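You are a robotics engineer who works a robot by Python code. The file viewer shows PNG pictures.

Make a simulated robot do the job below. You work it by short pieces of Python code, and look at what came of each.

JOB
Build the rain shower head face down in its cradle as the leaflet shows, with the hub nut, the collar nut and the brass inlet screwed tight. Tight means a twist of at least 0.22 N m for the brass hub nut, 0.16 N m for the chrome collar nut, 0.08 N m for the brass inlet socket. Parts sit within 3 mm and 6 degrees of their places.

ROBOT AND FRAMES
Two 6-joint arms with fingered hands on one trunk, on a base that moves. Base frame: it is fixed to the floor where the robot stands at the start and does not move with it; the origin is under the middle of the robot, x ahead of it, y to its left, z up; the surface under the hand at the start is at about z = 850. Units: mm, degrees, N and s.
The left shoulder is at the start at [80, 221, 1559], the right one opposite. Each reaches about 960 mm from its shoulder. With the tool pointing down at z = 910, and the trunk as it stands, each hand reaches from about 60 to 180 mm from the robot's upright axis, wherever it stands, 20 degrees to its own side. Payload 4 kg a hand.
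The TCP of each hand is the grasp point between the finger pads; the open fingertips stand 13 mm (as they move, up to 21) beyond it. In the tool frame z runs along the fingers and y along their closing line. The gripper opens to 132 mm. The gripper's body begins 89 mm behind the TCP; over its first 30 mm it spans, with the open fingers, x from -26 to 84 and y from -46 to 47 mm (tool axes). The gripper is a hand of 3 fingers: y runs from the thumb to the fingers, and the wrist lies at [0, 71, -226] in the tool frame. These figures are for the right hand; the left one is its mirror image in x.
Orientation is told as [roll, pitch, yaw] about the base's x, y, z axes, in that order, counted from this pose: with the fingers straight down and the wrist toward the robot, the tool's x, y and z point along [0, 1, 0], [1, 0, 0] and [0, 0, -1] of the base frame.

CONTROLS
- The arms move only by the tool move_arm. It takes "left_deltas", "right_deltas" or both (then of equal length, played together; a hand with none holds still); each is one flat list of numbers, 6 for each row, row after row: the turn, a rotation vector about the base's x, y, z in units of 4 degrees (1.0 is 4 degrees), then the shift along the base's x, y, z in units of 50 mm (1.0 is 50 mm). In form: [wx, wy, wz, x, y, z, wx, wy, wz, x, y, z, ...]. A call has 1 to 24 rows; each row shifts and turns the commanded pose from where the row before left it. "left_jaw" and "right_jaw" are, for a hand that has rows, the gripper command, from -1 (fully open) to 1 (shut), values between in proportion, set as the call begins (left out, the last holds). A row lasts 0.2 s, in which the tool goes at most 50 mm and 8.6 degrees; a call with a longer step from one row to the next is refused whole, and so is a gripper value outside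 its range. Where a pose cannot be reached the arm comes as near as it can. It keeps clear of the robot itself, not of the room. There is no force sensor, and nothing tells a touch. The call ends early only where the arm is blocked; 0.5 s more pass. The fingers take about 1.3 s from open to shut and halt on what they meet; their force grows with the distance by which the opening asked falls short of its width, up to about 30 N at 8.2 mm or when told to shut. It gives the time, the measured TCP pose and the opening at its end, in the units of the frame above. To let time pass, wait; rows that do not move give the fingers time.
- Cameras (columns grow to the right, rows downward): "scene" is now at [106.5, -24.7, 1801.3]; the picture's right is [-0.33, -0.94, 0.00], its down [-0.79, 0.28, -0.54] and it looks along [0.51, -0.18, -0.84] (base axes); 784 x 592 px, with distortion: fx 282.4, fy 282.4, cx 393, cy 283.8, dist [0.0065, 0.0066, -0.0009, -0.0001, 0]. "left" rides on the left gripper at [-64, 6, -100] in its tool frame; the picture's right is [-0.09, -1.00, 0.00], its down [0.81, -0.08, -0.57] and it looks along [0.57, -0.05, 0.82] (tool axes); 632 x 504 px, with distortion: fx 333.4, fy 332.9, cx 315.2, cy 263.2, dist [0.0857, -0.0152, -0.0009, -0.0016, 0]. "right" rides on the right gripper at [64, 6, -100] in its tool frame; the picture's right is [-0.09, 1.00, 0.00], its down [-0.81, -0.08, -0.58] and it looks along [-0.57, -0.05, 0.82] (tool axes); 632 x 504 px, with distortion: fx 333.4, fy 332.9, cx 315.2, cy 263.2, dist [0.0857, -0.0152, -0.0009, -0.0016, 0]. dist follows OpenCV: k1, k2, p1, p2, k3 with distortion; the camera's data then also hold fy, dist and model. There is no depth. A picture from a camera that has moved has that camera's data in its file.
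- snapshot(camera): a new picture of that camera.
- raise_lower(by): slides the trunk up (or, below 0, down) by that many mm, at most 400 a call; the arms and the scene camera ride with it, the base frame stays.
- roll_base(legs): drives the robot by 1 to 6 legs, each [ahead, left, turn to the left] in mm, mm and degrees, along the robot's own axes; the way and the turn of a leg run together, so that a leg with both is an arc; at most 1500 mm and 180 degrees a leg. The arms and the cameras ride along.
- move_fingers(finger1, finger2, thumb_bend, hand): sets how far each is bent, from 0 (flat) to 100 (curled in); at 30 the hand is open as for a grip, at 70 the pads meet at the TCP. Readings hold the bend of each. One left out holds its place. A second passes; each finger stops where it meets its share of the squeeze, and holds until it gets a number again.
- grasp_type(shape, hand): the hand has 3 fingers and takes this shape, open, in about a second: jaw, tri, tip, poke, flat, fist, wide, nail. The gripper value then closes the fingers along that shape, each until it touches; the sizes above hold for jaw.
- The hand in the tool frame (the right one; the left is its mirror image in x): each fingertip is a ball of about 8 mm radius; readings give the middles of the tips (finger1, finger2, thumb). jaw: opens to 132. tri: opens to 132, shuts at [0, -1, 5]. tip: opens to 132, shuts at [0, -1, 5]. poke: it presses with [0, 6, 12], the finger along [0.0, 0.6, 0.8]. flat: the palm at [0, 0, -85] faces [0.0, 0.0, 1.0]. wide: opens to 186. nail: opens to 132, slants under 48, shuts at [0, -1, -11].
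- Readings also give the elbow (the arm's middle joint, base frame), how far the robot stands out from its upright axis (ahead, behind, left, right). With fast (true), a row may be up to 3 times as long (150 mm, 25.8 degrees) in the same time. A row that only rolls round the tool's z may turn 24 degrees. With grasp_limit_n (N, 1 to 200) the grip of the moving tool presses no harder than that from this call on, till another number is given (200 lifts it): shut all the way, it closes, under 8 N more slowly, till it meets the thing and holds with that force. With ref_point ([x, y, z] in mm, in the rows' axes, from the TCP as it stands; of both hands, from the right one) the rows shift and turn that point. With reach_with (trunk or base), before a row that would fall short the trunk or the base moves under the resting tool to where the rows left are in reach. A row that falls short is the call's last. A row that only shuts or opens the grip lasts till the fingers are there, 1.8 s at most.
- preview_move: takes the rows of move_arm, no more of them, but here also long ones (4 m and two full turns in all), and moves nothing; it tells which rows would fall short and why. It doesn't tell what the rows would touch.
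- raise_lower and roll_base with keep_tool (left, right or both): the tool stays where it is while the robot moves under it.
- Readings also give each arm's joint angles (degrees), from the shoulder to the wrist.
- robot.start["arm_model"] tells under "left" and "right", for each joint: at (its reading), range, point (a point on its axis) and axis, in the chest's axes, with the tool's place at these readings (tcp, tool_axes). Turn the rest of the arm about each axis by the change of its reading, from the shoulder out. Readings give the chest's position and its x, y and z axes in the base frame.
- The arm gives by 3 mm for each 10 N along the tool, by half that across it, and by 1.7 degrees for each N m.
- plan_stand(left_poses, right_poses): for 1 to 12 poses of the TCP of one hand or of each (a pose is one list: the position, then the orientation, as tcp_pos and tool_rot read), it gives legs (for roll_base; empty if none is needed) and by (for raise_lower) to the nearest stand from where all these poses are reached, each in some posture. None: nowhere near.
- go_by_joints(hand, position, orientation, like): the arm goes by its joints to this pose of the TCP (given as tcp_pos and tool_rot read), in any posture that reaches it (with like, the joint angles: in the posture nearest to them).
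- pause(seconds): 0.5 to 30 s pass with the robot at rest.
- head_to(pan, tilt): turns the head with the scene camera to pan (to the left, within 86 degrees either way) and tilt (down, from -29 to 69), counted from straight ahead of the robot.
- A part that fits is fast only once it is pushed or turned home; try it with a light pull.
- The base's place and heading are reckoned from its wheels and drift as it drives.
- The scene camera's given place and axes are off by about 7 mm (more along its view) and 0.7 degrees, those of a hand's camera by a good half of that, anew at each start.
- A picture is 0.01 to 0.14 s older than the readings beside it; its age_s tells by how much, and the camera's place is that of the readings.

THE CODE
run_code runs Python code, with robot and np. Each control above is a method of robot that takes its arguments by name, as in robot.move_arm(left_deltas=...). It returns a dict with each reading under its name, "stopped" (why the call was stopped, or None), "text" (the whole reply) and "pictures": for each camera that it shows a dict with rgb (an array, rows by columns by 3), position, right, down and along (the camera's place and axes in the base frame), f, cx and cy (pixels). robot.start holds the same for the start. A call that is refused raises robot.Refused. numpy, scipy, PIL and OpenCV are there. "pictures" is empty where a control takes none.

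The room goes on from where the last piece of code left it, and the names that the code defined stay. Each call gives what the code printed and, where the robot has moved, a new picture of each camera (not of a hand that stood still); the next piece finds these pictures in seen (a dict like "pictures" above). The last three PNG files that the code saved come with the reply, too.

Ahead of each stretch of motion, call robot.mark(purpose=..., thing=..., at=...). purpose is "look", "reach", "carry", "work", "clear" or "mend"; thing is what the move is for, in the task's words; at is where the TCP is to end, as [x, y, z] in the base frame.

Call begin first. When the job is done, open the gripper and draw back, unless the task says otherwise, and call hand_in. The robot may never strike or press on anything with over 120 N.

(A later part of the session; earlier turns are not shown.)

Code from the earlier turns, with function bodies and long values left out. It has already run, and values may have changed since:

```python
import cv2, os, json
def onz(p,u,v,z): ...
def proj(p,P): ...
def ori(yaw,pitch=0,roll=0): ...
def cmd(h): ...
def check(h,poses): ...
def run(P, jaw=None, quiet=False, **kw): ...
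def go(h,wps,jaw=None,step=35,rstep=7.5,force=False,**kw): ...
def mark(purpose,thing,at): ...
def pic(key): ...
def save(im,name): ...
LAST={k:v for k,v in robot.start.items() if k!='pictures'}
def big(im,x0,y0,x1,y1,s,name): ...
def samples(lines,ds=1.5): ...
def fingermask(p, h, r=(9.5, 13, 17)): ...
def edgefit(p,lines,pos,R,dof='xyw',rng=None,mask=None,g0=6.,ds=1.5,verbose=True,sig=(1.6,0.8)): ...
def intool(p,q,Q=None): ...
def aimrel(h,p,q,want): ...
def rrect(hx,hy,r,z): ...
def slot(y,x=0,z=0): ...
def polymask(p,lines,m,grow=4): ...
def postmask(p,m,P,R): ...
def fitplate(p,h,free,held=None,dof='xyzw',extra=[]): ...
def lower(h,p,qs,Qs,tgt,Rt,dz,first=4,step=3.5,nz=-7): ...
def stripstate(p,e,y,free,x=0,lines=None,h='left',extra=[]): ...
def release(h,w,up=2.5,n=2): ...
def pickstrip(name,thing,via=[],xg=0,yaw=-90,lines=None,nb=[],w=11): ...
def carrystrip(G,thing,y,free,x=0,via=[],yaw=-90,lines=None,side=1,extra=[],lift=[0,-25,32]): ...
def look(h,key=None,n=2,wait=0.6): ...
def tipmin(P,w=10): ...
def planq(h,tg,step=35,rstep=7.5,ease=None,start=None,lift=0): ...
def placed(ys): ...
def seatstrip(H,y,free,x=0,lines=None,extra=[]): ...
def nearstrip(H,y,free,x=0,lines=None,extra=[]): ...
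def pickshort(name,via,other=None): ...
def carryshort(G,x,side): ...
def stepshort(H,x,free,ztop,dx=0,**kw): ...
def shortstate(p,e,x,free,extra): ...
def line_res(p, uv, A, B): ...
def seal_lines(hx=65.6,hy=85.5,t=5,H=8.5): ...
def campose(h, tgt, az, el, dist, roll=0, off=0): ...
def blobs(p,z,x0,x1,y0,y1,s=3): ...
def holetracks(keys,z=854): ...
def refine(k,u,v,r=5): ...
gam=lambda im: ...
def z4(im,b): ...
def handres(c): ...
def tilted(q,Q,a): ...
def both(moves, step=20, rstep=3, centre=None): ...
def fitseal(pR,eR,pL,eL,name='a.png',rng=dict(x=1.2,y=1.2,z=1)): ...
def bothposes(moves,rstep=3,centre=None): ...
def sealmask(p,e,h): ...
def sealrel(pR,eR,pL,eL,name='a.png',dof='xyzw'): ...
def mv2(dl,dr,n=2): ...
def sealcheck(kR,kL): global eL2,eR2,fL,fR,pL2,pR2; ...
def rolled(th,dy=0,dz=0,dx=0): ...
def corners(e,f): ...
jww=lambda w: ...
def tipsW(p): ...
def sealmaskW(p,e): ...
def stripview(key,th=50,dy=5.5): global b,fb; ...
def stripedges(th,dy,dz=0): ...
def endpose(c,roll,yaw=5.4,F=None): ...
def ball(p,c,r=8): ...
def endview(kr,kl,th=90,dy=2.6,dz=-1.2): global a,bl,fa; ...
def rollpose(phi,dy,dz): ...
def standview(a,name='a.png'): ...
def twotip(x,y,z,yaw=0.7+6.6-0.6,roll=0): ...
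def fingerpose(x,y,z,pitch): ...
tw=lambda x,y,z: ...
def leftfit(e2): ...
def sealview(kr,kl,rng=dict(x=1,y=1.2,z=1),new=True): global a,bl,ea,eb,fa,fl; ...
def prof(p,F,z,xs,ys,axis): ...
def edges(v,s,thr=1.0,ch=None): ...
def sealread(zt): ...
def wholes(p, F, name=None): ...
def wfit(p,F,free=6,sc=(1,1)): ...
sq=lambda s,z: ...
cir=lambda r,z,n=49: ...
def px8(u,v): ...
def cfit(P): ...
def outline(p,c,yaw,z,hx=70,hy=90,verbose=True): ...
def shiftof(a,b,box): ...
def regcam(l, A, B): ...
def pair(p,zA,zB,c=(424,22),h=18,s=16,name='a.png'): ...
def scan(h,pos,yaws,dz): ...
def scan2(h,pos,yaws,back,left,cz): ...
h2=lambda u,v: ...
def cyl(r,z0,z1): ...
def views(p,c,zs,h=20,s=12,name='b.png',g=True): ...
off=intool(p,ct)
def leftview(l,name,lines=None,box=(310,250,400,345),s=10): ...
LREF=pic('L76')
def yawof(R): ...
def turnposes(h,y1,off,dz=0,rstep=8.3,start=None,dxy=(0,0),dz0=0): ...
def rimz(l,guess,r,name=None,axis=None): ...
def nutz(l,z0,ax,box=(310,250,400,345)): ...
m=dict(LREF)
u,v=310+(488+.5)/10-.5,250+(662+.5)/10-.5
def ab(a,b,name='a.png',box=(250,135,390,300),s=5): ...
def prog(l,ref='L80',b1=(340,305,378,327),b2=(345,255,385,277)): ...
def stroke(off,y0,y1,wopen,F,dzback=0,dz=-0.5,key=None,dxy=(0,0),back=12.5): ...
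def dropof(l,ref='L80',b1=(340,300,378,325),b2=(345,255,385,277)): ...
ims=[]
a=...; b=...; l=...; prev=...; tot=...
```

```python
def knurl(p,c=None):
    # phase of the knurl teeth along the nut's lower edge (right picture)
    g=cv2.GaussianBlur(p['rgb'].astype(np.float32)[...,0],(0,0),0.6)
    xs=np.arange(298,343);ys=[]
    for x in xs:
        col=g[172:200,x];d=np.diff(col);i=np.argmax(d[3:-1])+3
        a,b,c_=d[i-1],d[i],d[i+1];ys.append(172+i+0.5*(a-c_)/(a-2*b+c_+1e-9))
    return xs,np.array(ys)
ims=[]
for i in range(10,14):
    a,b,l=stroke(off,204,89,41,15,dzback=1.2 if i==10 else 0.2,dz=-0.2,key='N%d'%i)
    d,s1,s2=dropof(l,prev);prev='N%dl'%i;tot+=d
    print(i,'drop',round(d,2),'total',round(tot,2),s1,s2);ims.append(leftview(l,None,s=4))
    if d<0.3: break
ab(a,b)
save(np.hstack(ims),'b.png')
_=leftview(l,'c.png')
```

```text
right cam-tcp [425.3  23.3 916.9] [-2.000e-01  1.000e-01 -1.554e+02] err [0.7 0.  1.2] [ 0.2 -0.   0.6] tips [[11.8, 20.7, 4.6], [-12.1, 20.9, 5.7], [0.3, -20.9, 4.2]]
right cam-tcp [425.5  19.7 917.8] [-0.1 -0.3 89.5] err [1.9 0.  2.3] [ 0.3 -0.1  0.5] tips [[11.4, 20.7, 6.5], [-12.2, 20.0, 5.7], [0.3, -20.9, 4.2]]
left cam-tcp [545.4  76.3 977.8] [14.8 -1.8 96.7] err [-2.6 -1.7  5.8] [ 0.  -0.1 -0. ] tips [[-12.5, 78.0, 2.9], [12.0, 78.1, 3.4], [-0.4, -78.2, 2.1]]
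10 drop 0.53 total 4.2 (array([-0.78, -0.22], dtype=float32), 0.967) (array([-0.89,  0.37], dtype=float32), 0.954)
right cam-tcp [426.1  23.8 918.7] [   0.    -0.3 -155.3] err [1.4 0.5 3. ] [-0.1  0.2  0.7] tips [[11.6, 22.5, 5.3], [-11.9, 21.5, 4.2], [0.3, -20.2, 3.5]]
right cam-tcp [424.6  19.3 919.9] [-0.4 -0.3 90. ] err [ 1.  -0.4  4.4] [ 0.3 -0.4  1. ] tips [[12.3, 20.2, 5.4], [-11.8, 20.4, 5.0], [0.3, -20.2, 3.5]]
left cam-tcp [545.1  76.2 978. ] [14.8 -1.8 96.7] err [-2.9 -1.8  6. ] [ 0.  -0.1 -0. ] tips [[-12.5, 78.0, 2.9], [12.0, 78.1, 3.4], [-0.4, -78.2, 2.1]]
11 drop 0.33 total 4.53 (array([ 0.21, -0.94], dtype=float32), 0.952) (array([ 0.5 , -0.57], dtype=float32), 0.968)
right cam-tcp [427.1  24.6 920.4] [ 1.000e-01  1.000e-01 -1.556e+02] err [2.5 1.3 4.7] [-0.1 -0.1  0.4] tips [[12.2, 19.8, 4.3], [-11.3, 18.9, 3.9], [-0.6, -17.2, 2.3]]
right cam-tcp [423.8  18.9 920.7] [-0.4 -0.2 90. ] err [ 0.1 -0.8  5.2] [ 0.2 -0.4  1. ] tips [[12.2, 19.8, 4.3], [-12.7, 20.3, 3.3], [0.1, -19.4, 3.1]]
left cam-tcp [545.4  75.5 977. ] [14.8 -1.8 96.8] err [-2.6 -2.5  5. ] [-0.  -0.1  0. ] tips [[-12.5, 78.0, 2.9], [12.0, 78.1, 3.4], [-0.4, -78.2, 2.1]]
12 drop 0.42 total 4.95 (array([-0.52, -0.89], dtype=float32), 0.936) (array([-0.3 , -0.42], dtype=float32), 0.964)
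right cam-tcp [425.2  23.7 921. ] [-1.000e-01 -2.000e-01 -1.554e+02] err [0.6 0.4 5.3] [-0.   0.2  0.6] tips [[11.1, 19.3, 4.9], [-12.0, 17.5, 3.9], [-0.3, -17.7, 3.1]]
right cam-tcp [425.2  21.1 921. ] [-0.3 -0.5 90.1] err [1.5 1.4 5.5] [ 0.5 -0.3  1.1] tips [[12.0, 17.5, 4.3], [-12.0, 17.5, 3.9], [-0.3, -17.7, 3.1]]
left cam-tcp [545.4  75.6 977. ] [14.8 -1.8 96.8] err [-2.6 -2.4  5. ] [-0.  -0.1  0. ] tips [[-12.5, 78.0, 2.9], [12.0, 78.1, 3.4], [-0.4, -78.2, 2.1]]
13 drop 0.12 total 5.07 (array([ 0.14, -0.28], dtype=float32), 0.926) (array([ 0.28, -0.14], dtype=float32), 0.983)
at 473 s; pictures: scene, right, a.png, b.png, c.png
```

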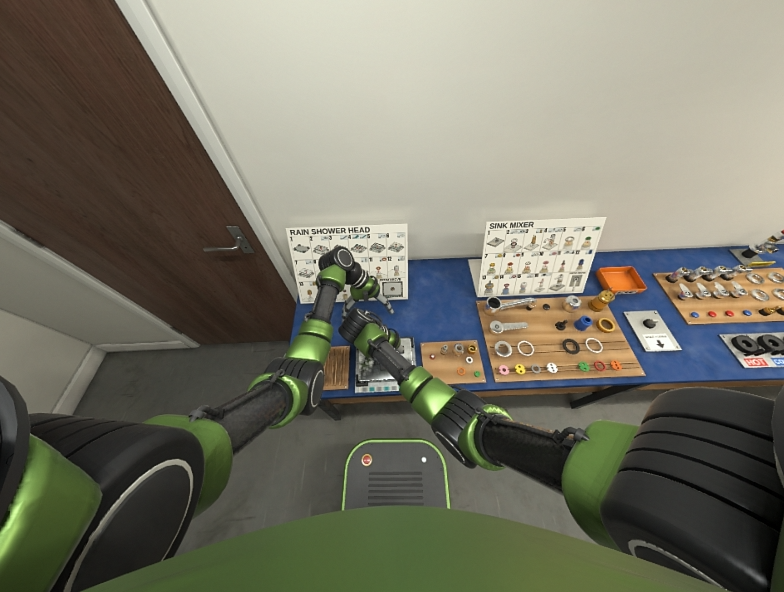

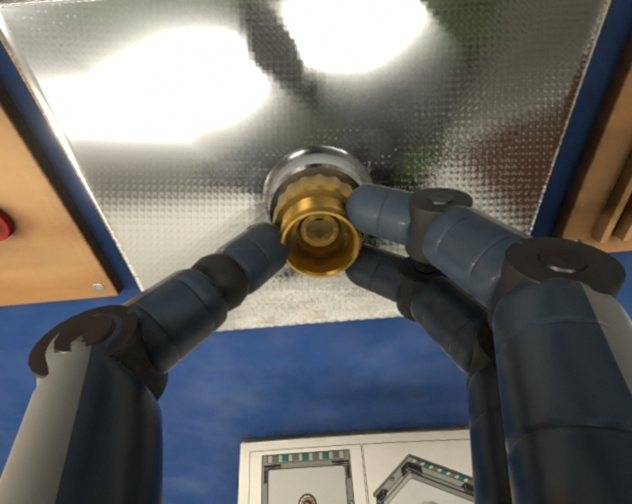

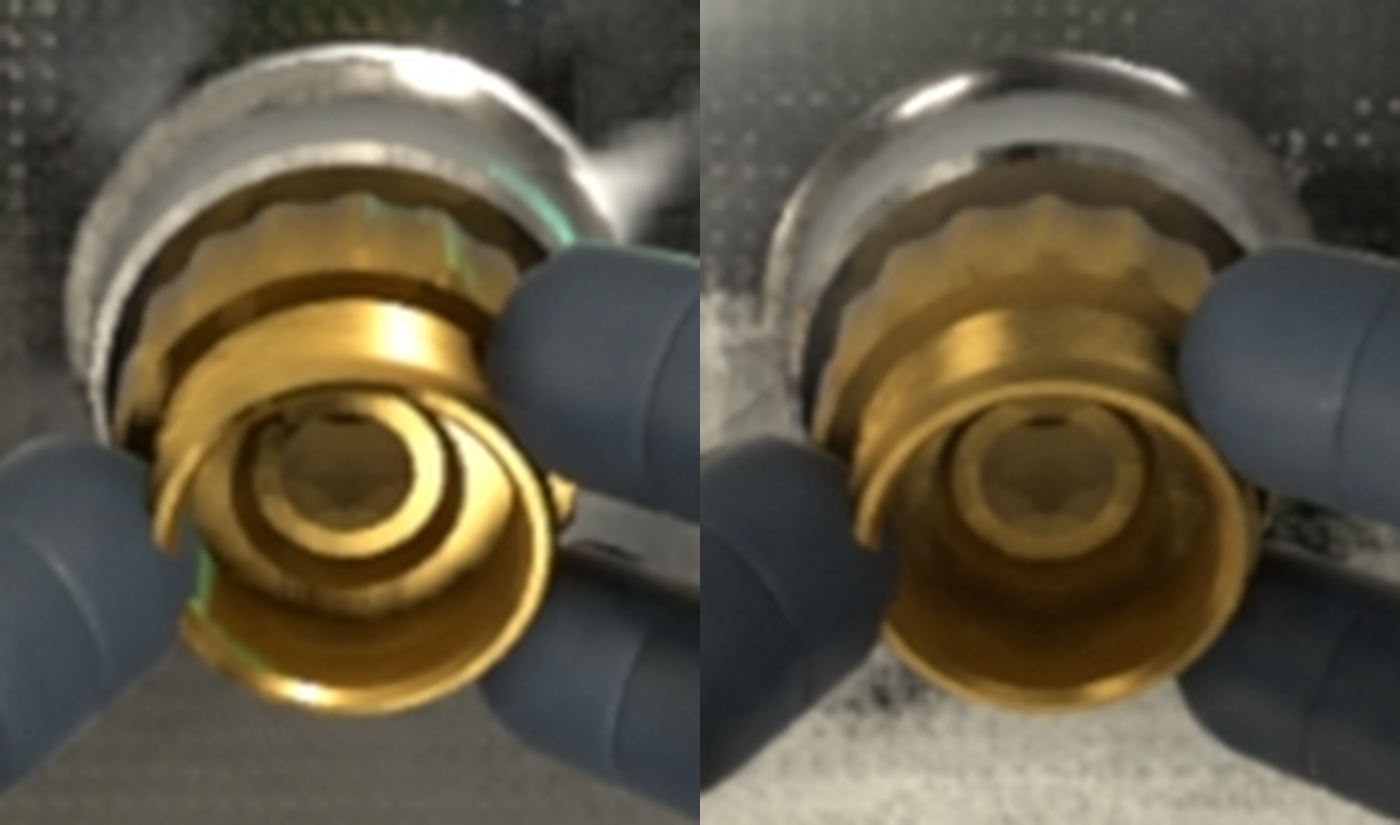

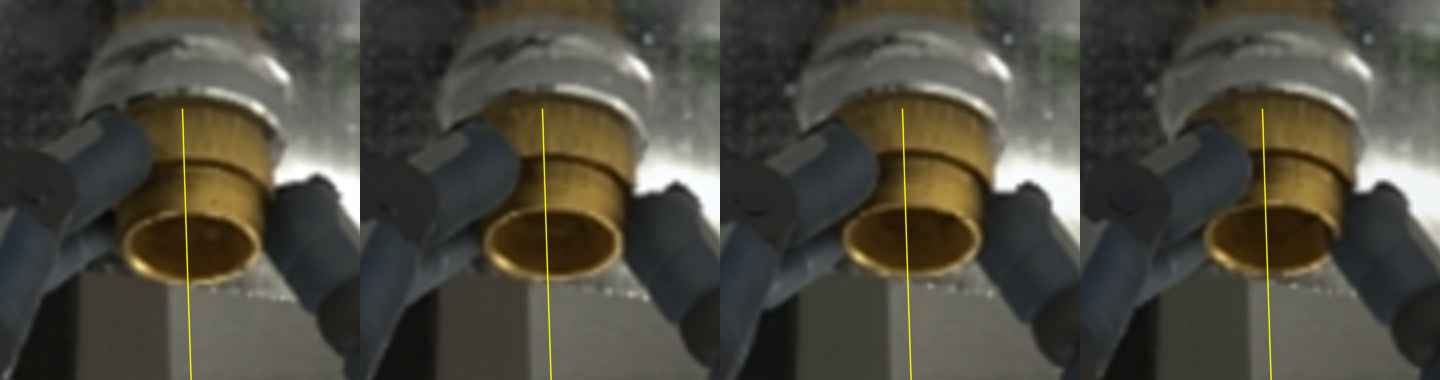

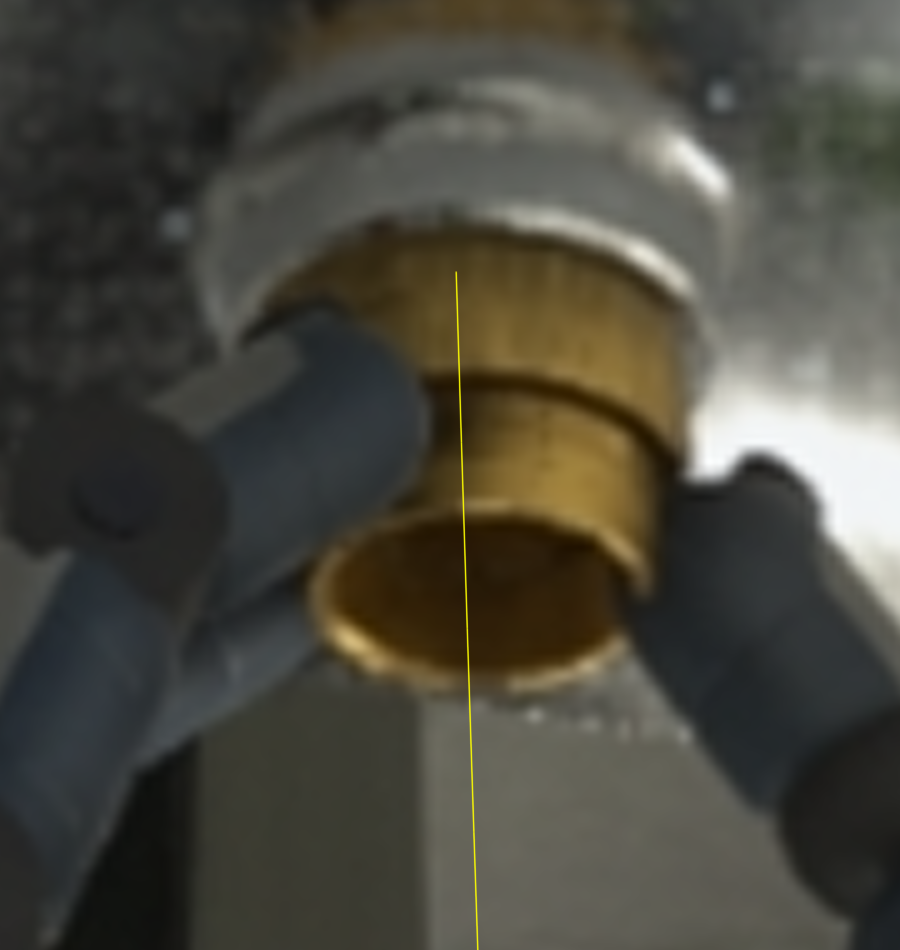

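```python
for i in range(8,14):
    l_=pic('N%dl'%i)
    s1=shiftof(pic('N11l'),l_,(354,283,376,297));s2=shiftof(pic('N11l'),l_,(350,256,385,273));s3=shiftof(pic('N11l'),l_,(352,297,371,305))
    print(i,s1,s2,s3,round(float(-(s1[0][1]-s2[0][1])/1.12),2))
ims=[]
for i in range(10,14):
    row=[cv2.resize(np.ascontiguousarray(pic('N%d%s'%(i,k))['rgb'][160:205,285:360]),None,fx=8,fy=8,interpolation=cv2.INTER_LANCZOS4) for k in 'ab']
    ims.append(np.hstack(row))
save(np.vstack(ims),'a.png')
```

```text
8 (array([0.32, 2.03], dtype=float32), 0.904) (array([-0.11,  0.31], dtype=float32), 0.909) (array([-0.44,  1.41], dtype=float32), 0.971) -1.54
9 (array([0.46, 1.16], dtype=float32), 0.872) (array([0.29, 0.11], dtype=float32), 0.962) (array([-0.13,  1.  ], dtype=float32), 0.921) -0.94
10 (array([-0.69,  1.02], dtype=float32), 0.944) (array([-0.59,  0.48], dtype=float32), 0.854) (array([-0.55,  0.83], dtype=float32), 0.969) -0.48
11 (array([-0., -0.], dtype=float32), 1.0) (array([-0., -0.], dtype=float32), 1.0) (array([ 0., -0.], dtype=float32), 1.0) -0.0
12 (array([-0.32, -0.91], dtype=float32), 0.968) (array([-0.26, -0.41], dtype=float32), 0.952) (array([-0.11, -0.95], dtype=float32), 0.989) 0.45
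13 (array([ 0.76, -0.96], dtype=float32), 0.96) (array([-0.01, -0.55], dtype=float32), 0.944) (array([ 0.41, -1.  ], dtype=float32), 0.939) 0.37
at 473 s; pictures: a.png
```

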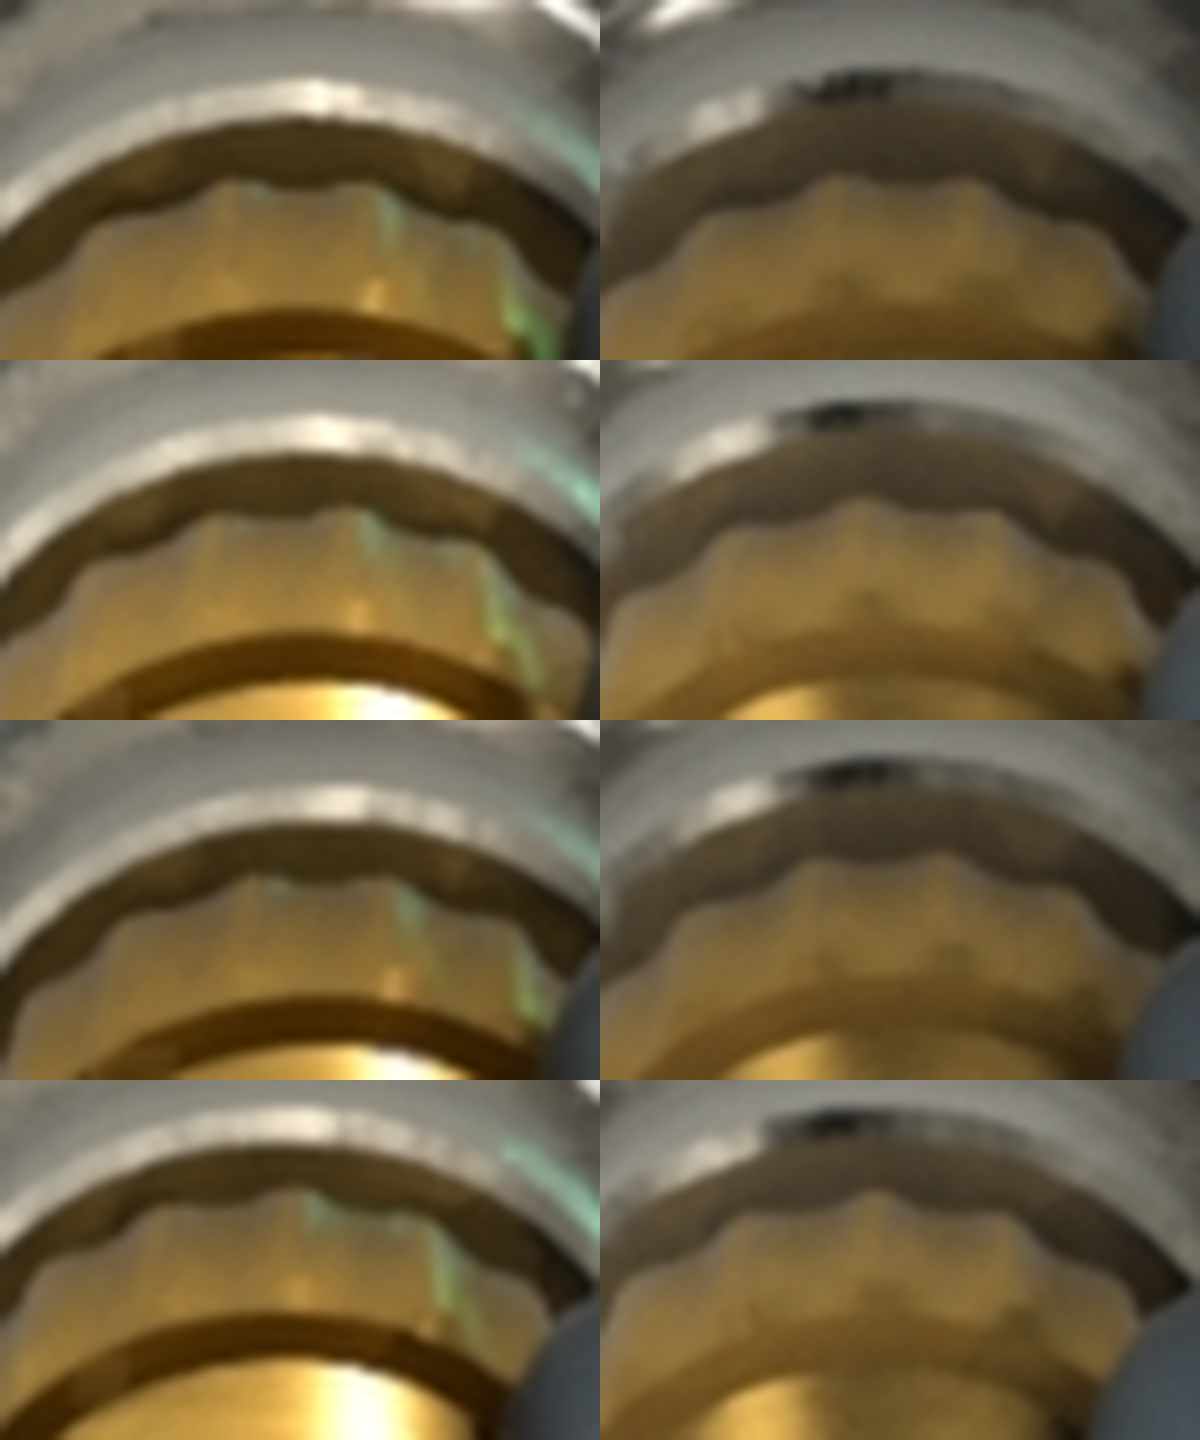

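```python
def teeth(p,c,zb,r=16.4,name=None):
    # unwrap the nut's lower edge that faces the camera; returns world angle of teeth (mod 20)
    a0=np.degrees(np.arctan2(p['position'][1]-c[1],p['position'][0]-c[0]))
    A=np.radians(np.arange(a0-45,a0+45,0.25));rr=np.arange(r-3,r+3,0.05)
    W=np.stack([c[0]+np.outer(rr,np.cos(A)),c[1]+np.outer(rr,np.sin(A)),np.full((len(rr),len(A)),zb)],-1)
    uv=proj(p,W).astype(np.float32);im=cv2.remap(p['rgb'],uv[...,0],uv[...,1],cv2.INTER_CUBIC)
    g=im[...,0].astype(float);prof_=g[35:85].mean(0);prof_-=np.polyval(np.polyfit(A,prof_,3),A)
    ph={}
    z=(prof_*np.hanning(len(A))*np.exp(-1j*18*A)).sum();ang=(-np.angle(z)/18*180/np.pi)%20
    return round(ang,1),round(abs(z)/len(A),2),im
def nutc(p,zt):
    pos=edgefit(p,[cir(12.9,0)],np.array([423.7,21.7,zt]),np.eye(3),dof='xy',verbose=False)
    return pos
pc,Rc=cmd('right')
run({'right':[(pc,Rc)]},{'right':jww(46)},quiet=True)
P=turnposes('right',170,off,dz=-3.2,rstep=12);run({'right':P},fast=True)
pc,Rc=cmd('right');print(pc)
run({'right':[(pc,Rc)]},{'right':1},grasp_limit_n=20)
a=look('right','N14a',n=2,wait=0)
big(a['rgb'],240,130,410,310,6,'a.png')
views(a,(424,22),[900.5,921.5],h=24,s=12,name='b.png',g=False)
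```

```text
right t 476.7 tcp [426.1  20.9 917. ] rpy [ -0.2  -0.2 170.7] err [ 1.  -1.2  4.7] [0.2 0.2 0.7] w 47.4 bend [56.0, 56.0, 55.0] stop None
[425.16836983  22.09473493 912.3       ]
right t 478.4 tcp [425.3  20.3 916.4] rpy [ -0.3   0.  170.7] err [ 0.1 -1.8  4.1] [ 0.3 -0.1  0.7] w 27.2 bend [63.0, 62.0, 61.0] stop None
right cam-tcp [425.3  20.6 915.2] [ -0.3  -0.2 170.6] err [ 0.1 -1.5  2.9] [0.3 0.2 0.6] tips [[12.3, 20.3, 5.5], [-12.1, 19.7, 4.6], [0.2, -20.9, 2.7]]
at 478 s; pictures: scene, right, a.png, b.png
```

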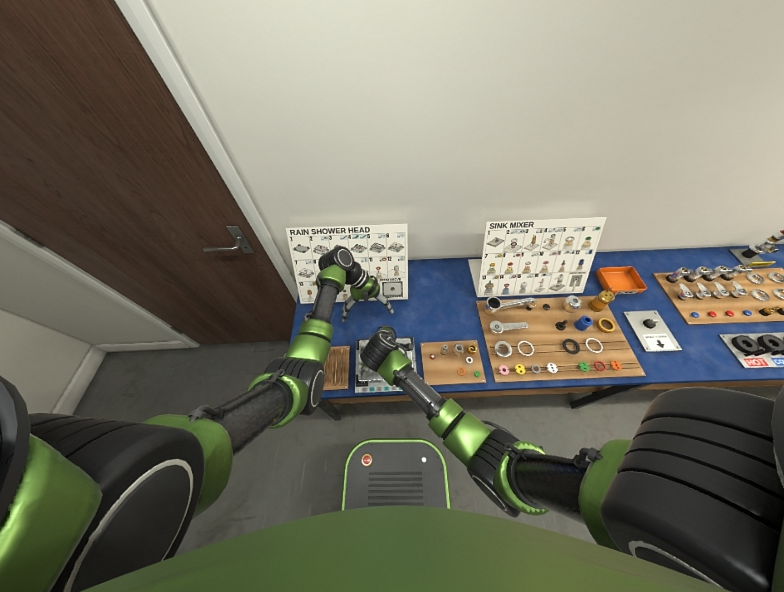

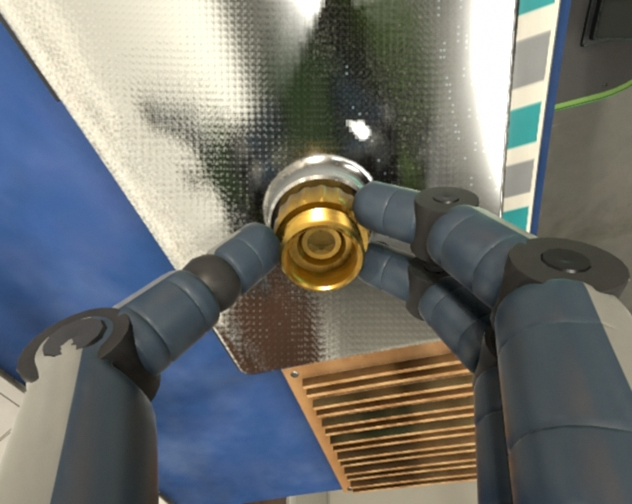

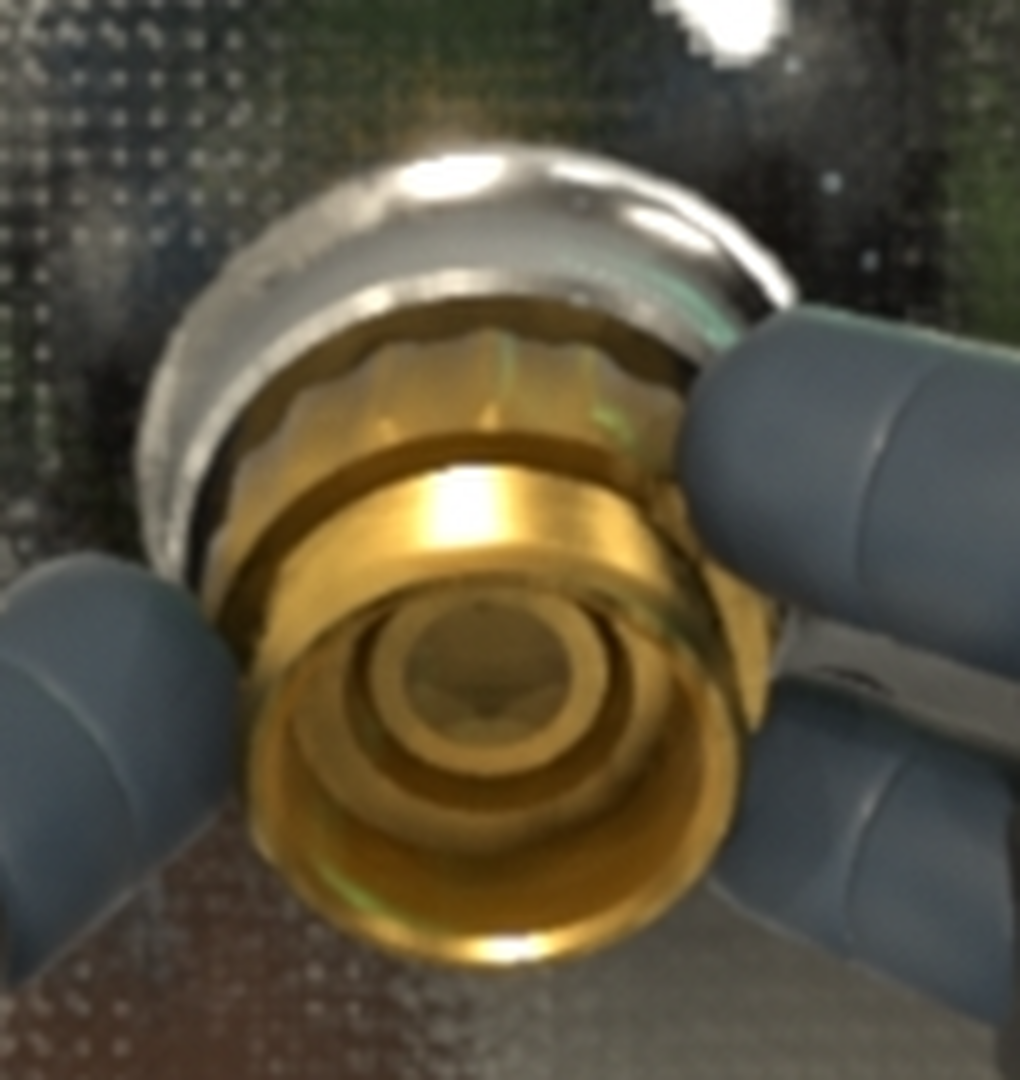

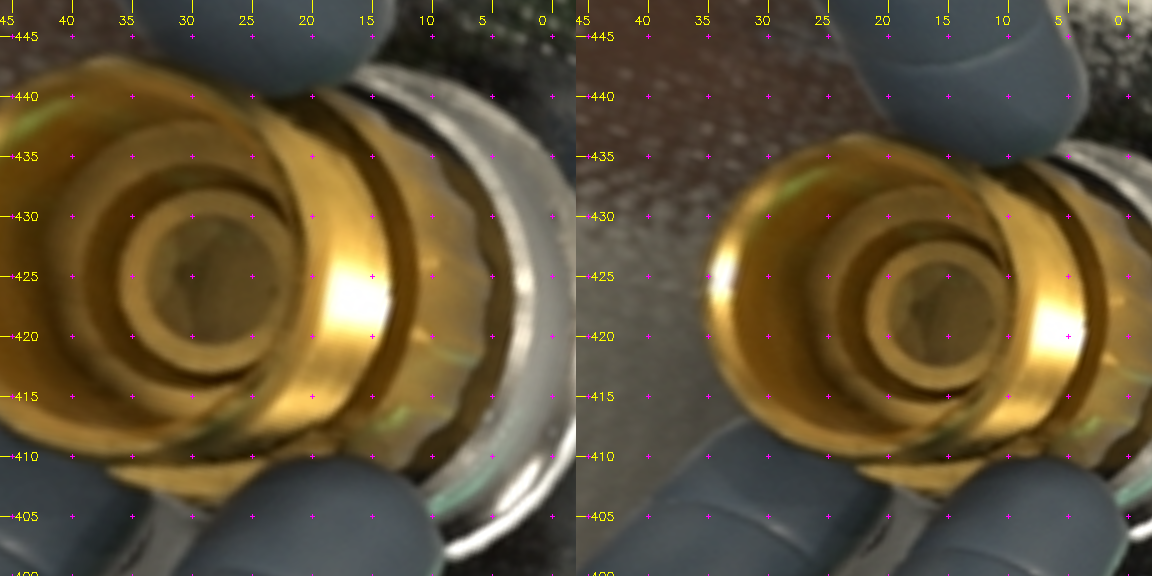

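```python
def tstep(d,off,dz=0):
    P=turnposes('right',yawof(cmd('right')[1])-d,off,dz=dz,rstep=4);run({'right':P},quiet=True)
    return look('right','tmp',n=2,wait=0.5)
def cen(p,zt=921.5):
    return edgefit(p,[cir(13.3,0)],np.array([423.3,21.7,zt]),np.eye(3),dof='xy',verbose=False)[0]
seq=[a]
for k in range(4): seq.append(dict(tstep(7,off,dz=-0.3)))
ims=[]
for q in seq:
    c=q['tool'][0]+q['tool'][1]@np.array([off[0]+0.2,off[1]-0.3,0])
    ang,amp,im=teeth(q,c,q['tool'][0][2]-14.7);print(round(yawof(q['tool'][1]),1),ang,amp)
    ims.append(cv2.resize(np.ascontiguousarray(q['rgb'][170:210,280:365]),None,fx=7,fy=7,interpolation=cv2.INTER_LANCZOS4))
save(np.vstack(ims),'a.png')
```

```text
right cam-tcp [426.4  20.6 914.7] [-1.000e-01 -4.000e-01  1.639e+02] err [ 1.3 -1.2  2.7] [0.2 0.3 0.9] tips [[12.3, 20.3, 5.5], [-12.1, 19.7, 4.6], [0.2, -20.9, 2.7]]
right cam-tcp [425.9  20.6 913.9] [-1.00e-01 -3.00e-01  1.57e+02] err [ 0.8 -0.9  2.2] [0.3 0.2 1. ] tips [[12.3, 20.3, 5.5], [-12.3, 20.4, 4.6], [0.2, -20.9, 2.7]]
right cam-tcp [425.   20.1 914.7] [-1.0e-01 -3.0e-01  1.5e+02] err [-0.1 -1.2  3.3] [0.3 0.2 1. ] tips [[12.1, 18.5, 4.5], [-12.3, 20.4, 4.6], [0.2, -20.9, 2.7]]
right cam-tcp [425.9  19.1 914.1] [-1.00e-01 -1.00e-01  1.43e+02] err [ 0.9 -1.9  3. ] [0.2 0.  1. ] tips [[13.0, 19.2, 3.6], [-12.3, 20.4, 4.6], [0.2, -20.9, 2.7]]
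170.6 16.0 1.1
163.9 11.5 0.84
157.0 13.1 0.4
150.0 14.0 2.05
143.0 11.9 1.37
at 484 s; pictures: scene, right, a.png
```

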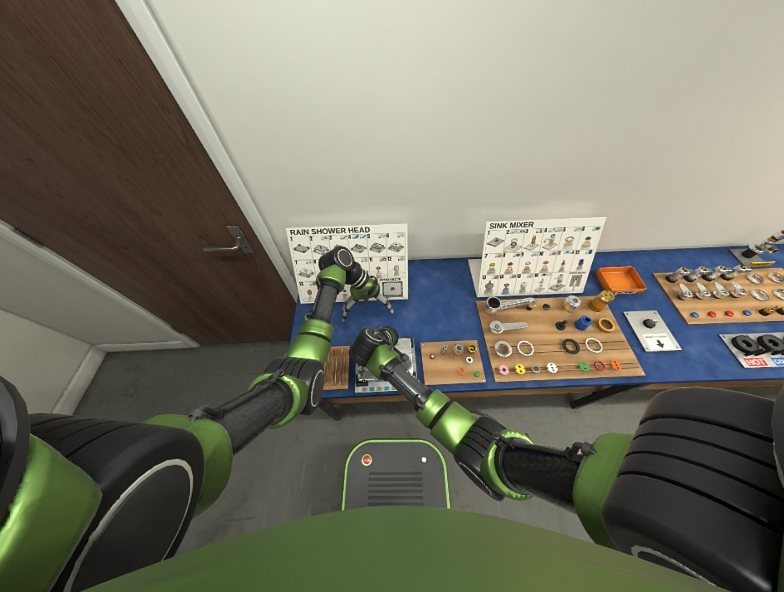

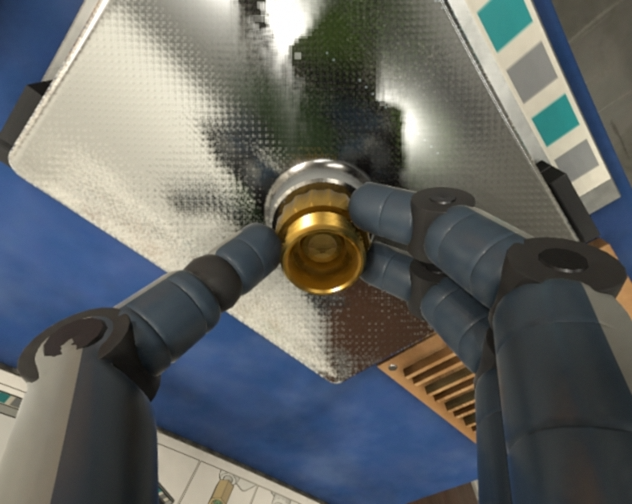

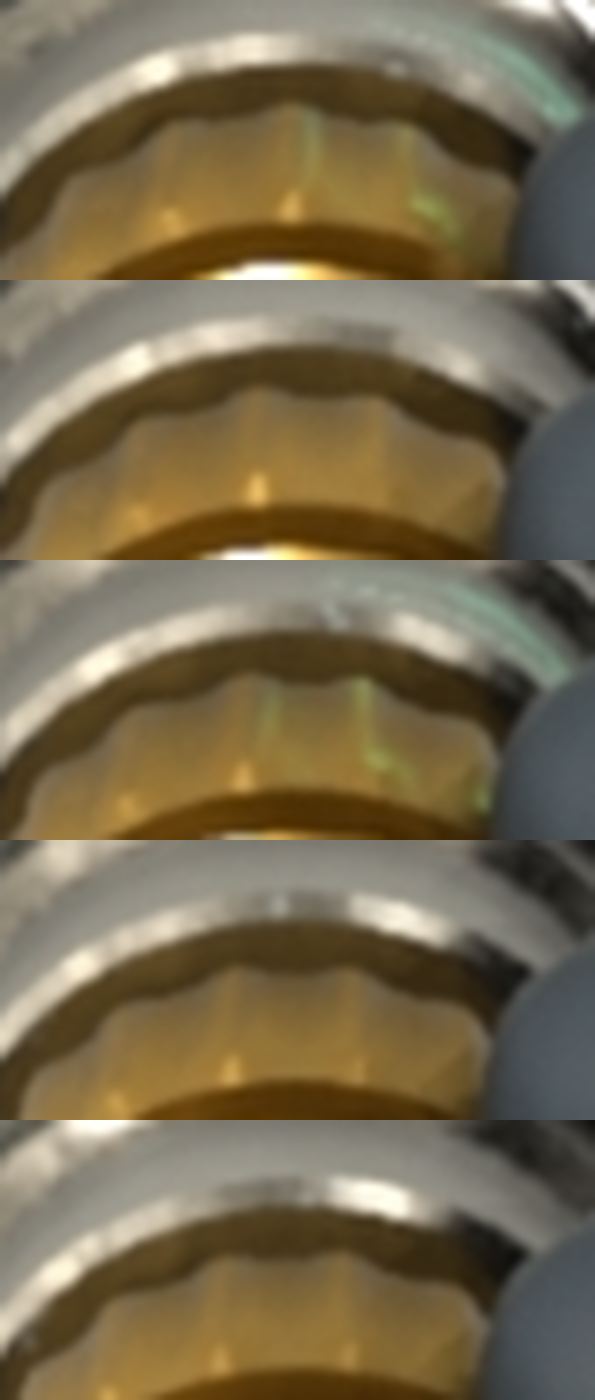

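```python
l0=look('left','L81',n=3,wait=0)
pc,Rc=cmd('right')
run({'right':[(pc,Rc)]},{'right':1},grasp_limit_n=30)
seq=[dict(look('right','tmp',n=2,wait=0))]
for k in range(4): seq.append(dict(tstep(8,off,dz=-0.1)))
l1=look('left','L82',n=3,wait=0)
def strip(seq,box=(280,170,365,212),s=7,name='a.png'):
    save(np.vstack([cv2.resize(np.ascontiguousarray(q['rgb'][box[1]:box[3],box[0]:box[2]]),None,fx=s,fy=s,interpolation=cv2.INTER_LANCZOS4) for q in seq]),name)
strip(seq)
for ref in [pic('L76'),l0]:
    print([shiftof(ref,l1,b) for b in [(245,180,275,205),(480,222,503,245),(235,135,300,170)]])
```

```text
left cam-tcp [545.3  75.6 977. ] [14.8 -1.8 96.8] err [-2.7 -2.4  5. ] [-0.  -0.1  0. ] tips [[-12.5, 78.0, 2.9], [12.0, 78.1, 3.4], [-0.4, -78.2, 2.1]]
right t 484.2 tcp [424.8  20.4 914.9] rpy [-1.00e-01 -3.00e-01  1.43e+02] err [-0.2 -0.7  3.8] [0.3 0.2 1. ] w 27.2 bend [64.0, 62.0, 62.0] stop None
right cam-tcp [426.  19. 914.] [-1.00e-01 -1.00e-01  1.43e+02] err [ 1.  -2.   2.9] [0.2 0.  1. ] tips [[13.0, 19.2, 3.6], [-12.3, 20.4, 4.6], [-0.3, -20.0, 3.1]]
right cam-tcp [425.9  19.7 915.5] [ -0.   -0.2 135.2] err [ 1.  -1.   4.5] [0.1 0.1 1.2] tips [[13.0, 19.2, 3.6], [-12.3, 20.4, 4.6], [-0.3, -20.0, 3.1]]
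right cam-tcp [424.9  19.7 915.2] [ 2.000e-01 -1.000e-01  1.274e+02] err [ 0.1 -0.8  4.3] [-0.1  0.3  1.4] tips [[13.0, 19.2, 3.6], [-12.3, 20.4, 4.6], [-0.3, -20.0, 3.1]]
right cam-tcp [424.7  18.9 915. ] [  0.3  -0.  119.6] err [ 0.2 -1.3  4.2] [-0.1  0.3  1.6] tips [[13.0, 19.2, 3.6], [-12.3, 20.4, 4.6], [-0.3, -20.0, 3.1]]
right cam-tcp [422.   18.8 916. ] [ 3.00e-01 -1.00e-01  1.11e+02] err [-2.3 -1.2  5.3] [0.  0.3 1. ] tips [[11.9, 16.2, 2.9], [-11.4, 22.4, 4.8], [-0.5, -19.6, 3.4]]
left cam-tcp [545.2  75.7 977.3] [14.8 -1.8 96.8] err [-2.8 -2.3  5.3] [-0.  -0.1  0. ] tips [[-12.5, 78.0, 2.9], [12.0, 78.1, 3.4], [-0.4, -78.2, 2.1]]
[(array([ 0.89, -3.04], dtype=float32), 0.965), (array([ 1.53, -2.46], dtype=float32), 0.912), (array([ 0.77, -0.69], dtype=float32), 0.98)]
[(array([-0.59, -0.78], dtype=float32), 0.99), (array([ 1.82, -1.84], dtype=float32), 0.933), (array([ 0.23, -0.44], dtype=float32), 0.967)]
at 490 s; pictures: scene, right, a.png
```

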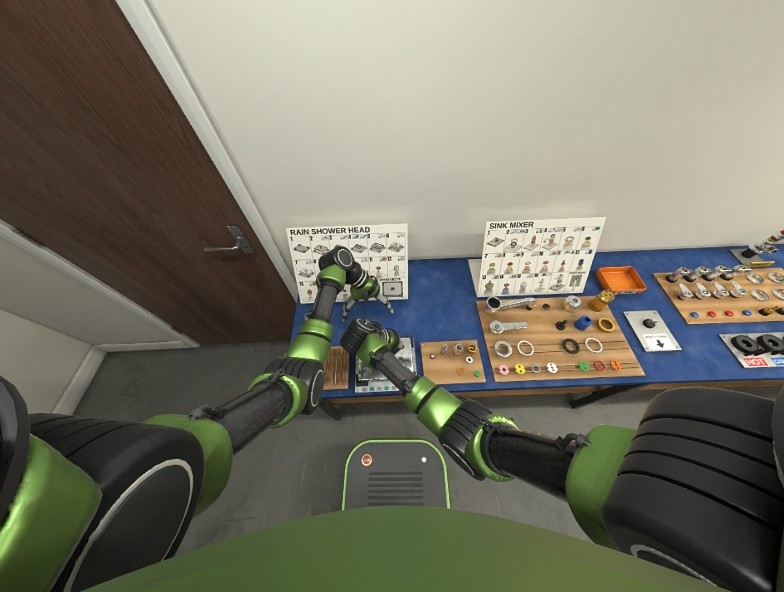

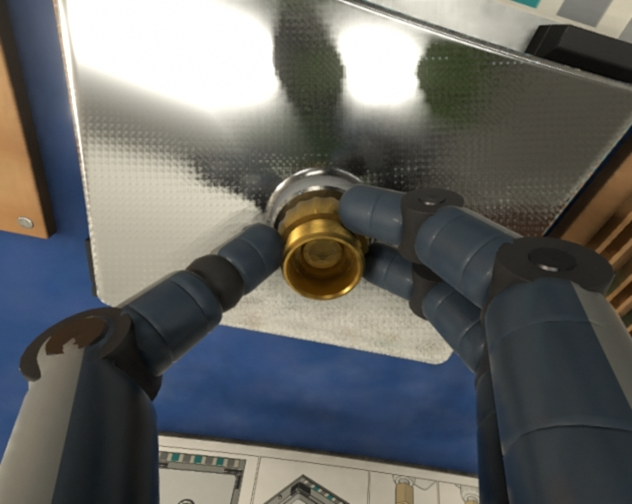

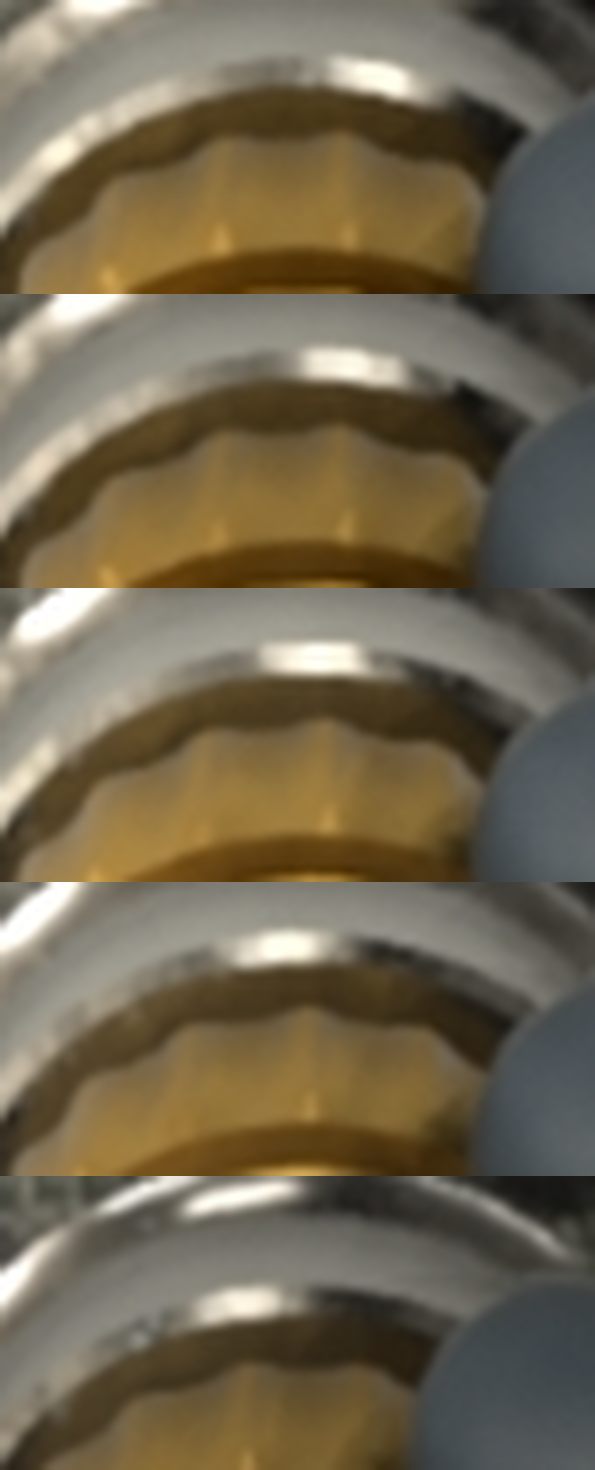

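```python
mark('clear','brass hub nut',[424,20,950])
pc,Rc=cmd('right')
run({'right':[(pc,Rc)]},{'right':jww(52)})
go('right',[(pc+[0,0,38],ori(120),15,5)])
p=look('right','R84',n=3);l=look('left','L83',n=3,wait=0)
for ref in [pic('L76'),l0]:
    print([shiftof(ref,l,b) for b in [(245,180,275,205),(480,222,503,245),(235,135,300,170)]])
save(cv2.resize(p['rgb'],None,fx=2,fy=2,interpolation=cv2.INTER_CUBIC),'a.png')
big(l['rgb'],220,120,540,350,4,'b.png')
big(pic('L76')['rgb'],220,120,540,350,4,'c.png')
```

```text
right t 491.0 tcp [425.1  20.4 915.9] rpy [ 1.000e-01 -4.000e-01  1.108e+02] err [0.8 0.3 5.2] [0.3 0.2 0.8] w 51.8 bend [54.0, 54.0, 55.0] stop None
right t 492.1 tcp [424.7  20.4 951. ] rpy [  0.   -0.3 120.8] err [0.3 0.3 2.3] [0.3 0.2 0.8] w 51.7 bend [54.0, 54.0, 55.0] stop None
right cam-tcp [424.9  20.5 952.5] [-1.000e-01 -3.000e-01  1.207e+02] err [0.6 0.5 3.8] [0.3 0.1 0.7] tips [[12.2, 34.6, 4.8], [-12.5, 33.7, 4.8], [0.3, -34.2, 4.1]]
left cam-tcp [545.6  75.7 976.8] [14.8 -1.8 96.8] err [-2.4 -2.3  4.8] [-0.  -0.1  0. ] tips [[-12.5, 78.0, 2.9], [12.0, 78.1, 3.4], [-0.4, -78.2, 2.1]]
[(array([ 0.78, -2.21], dtype=float32), 0.971), (array([ 1.5 , -1.89], dtype=float32), 0.962), (array([0.66, 0.1 ], dtype=float32), 0.988)]
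[(array([-0.69,  0.02], dtype=float32), 0.991), (array([-0.37, -1.6 ], dtype=float32), 0.863), (array([0.12, 0.32], dtype=float32), 0.968)]
at 493 s; pictures: scene, right, a.png, b.png, c.png
```

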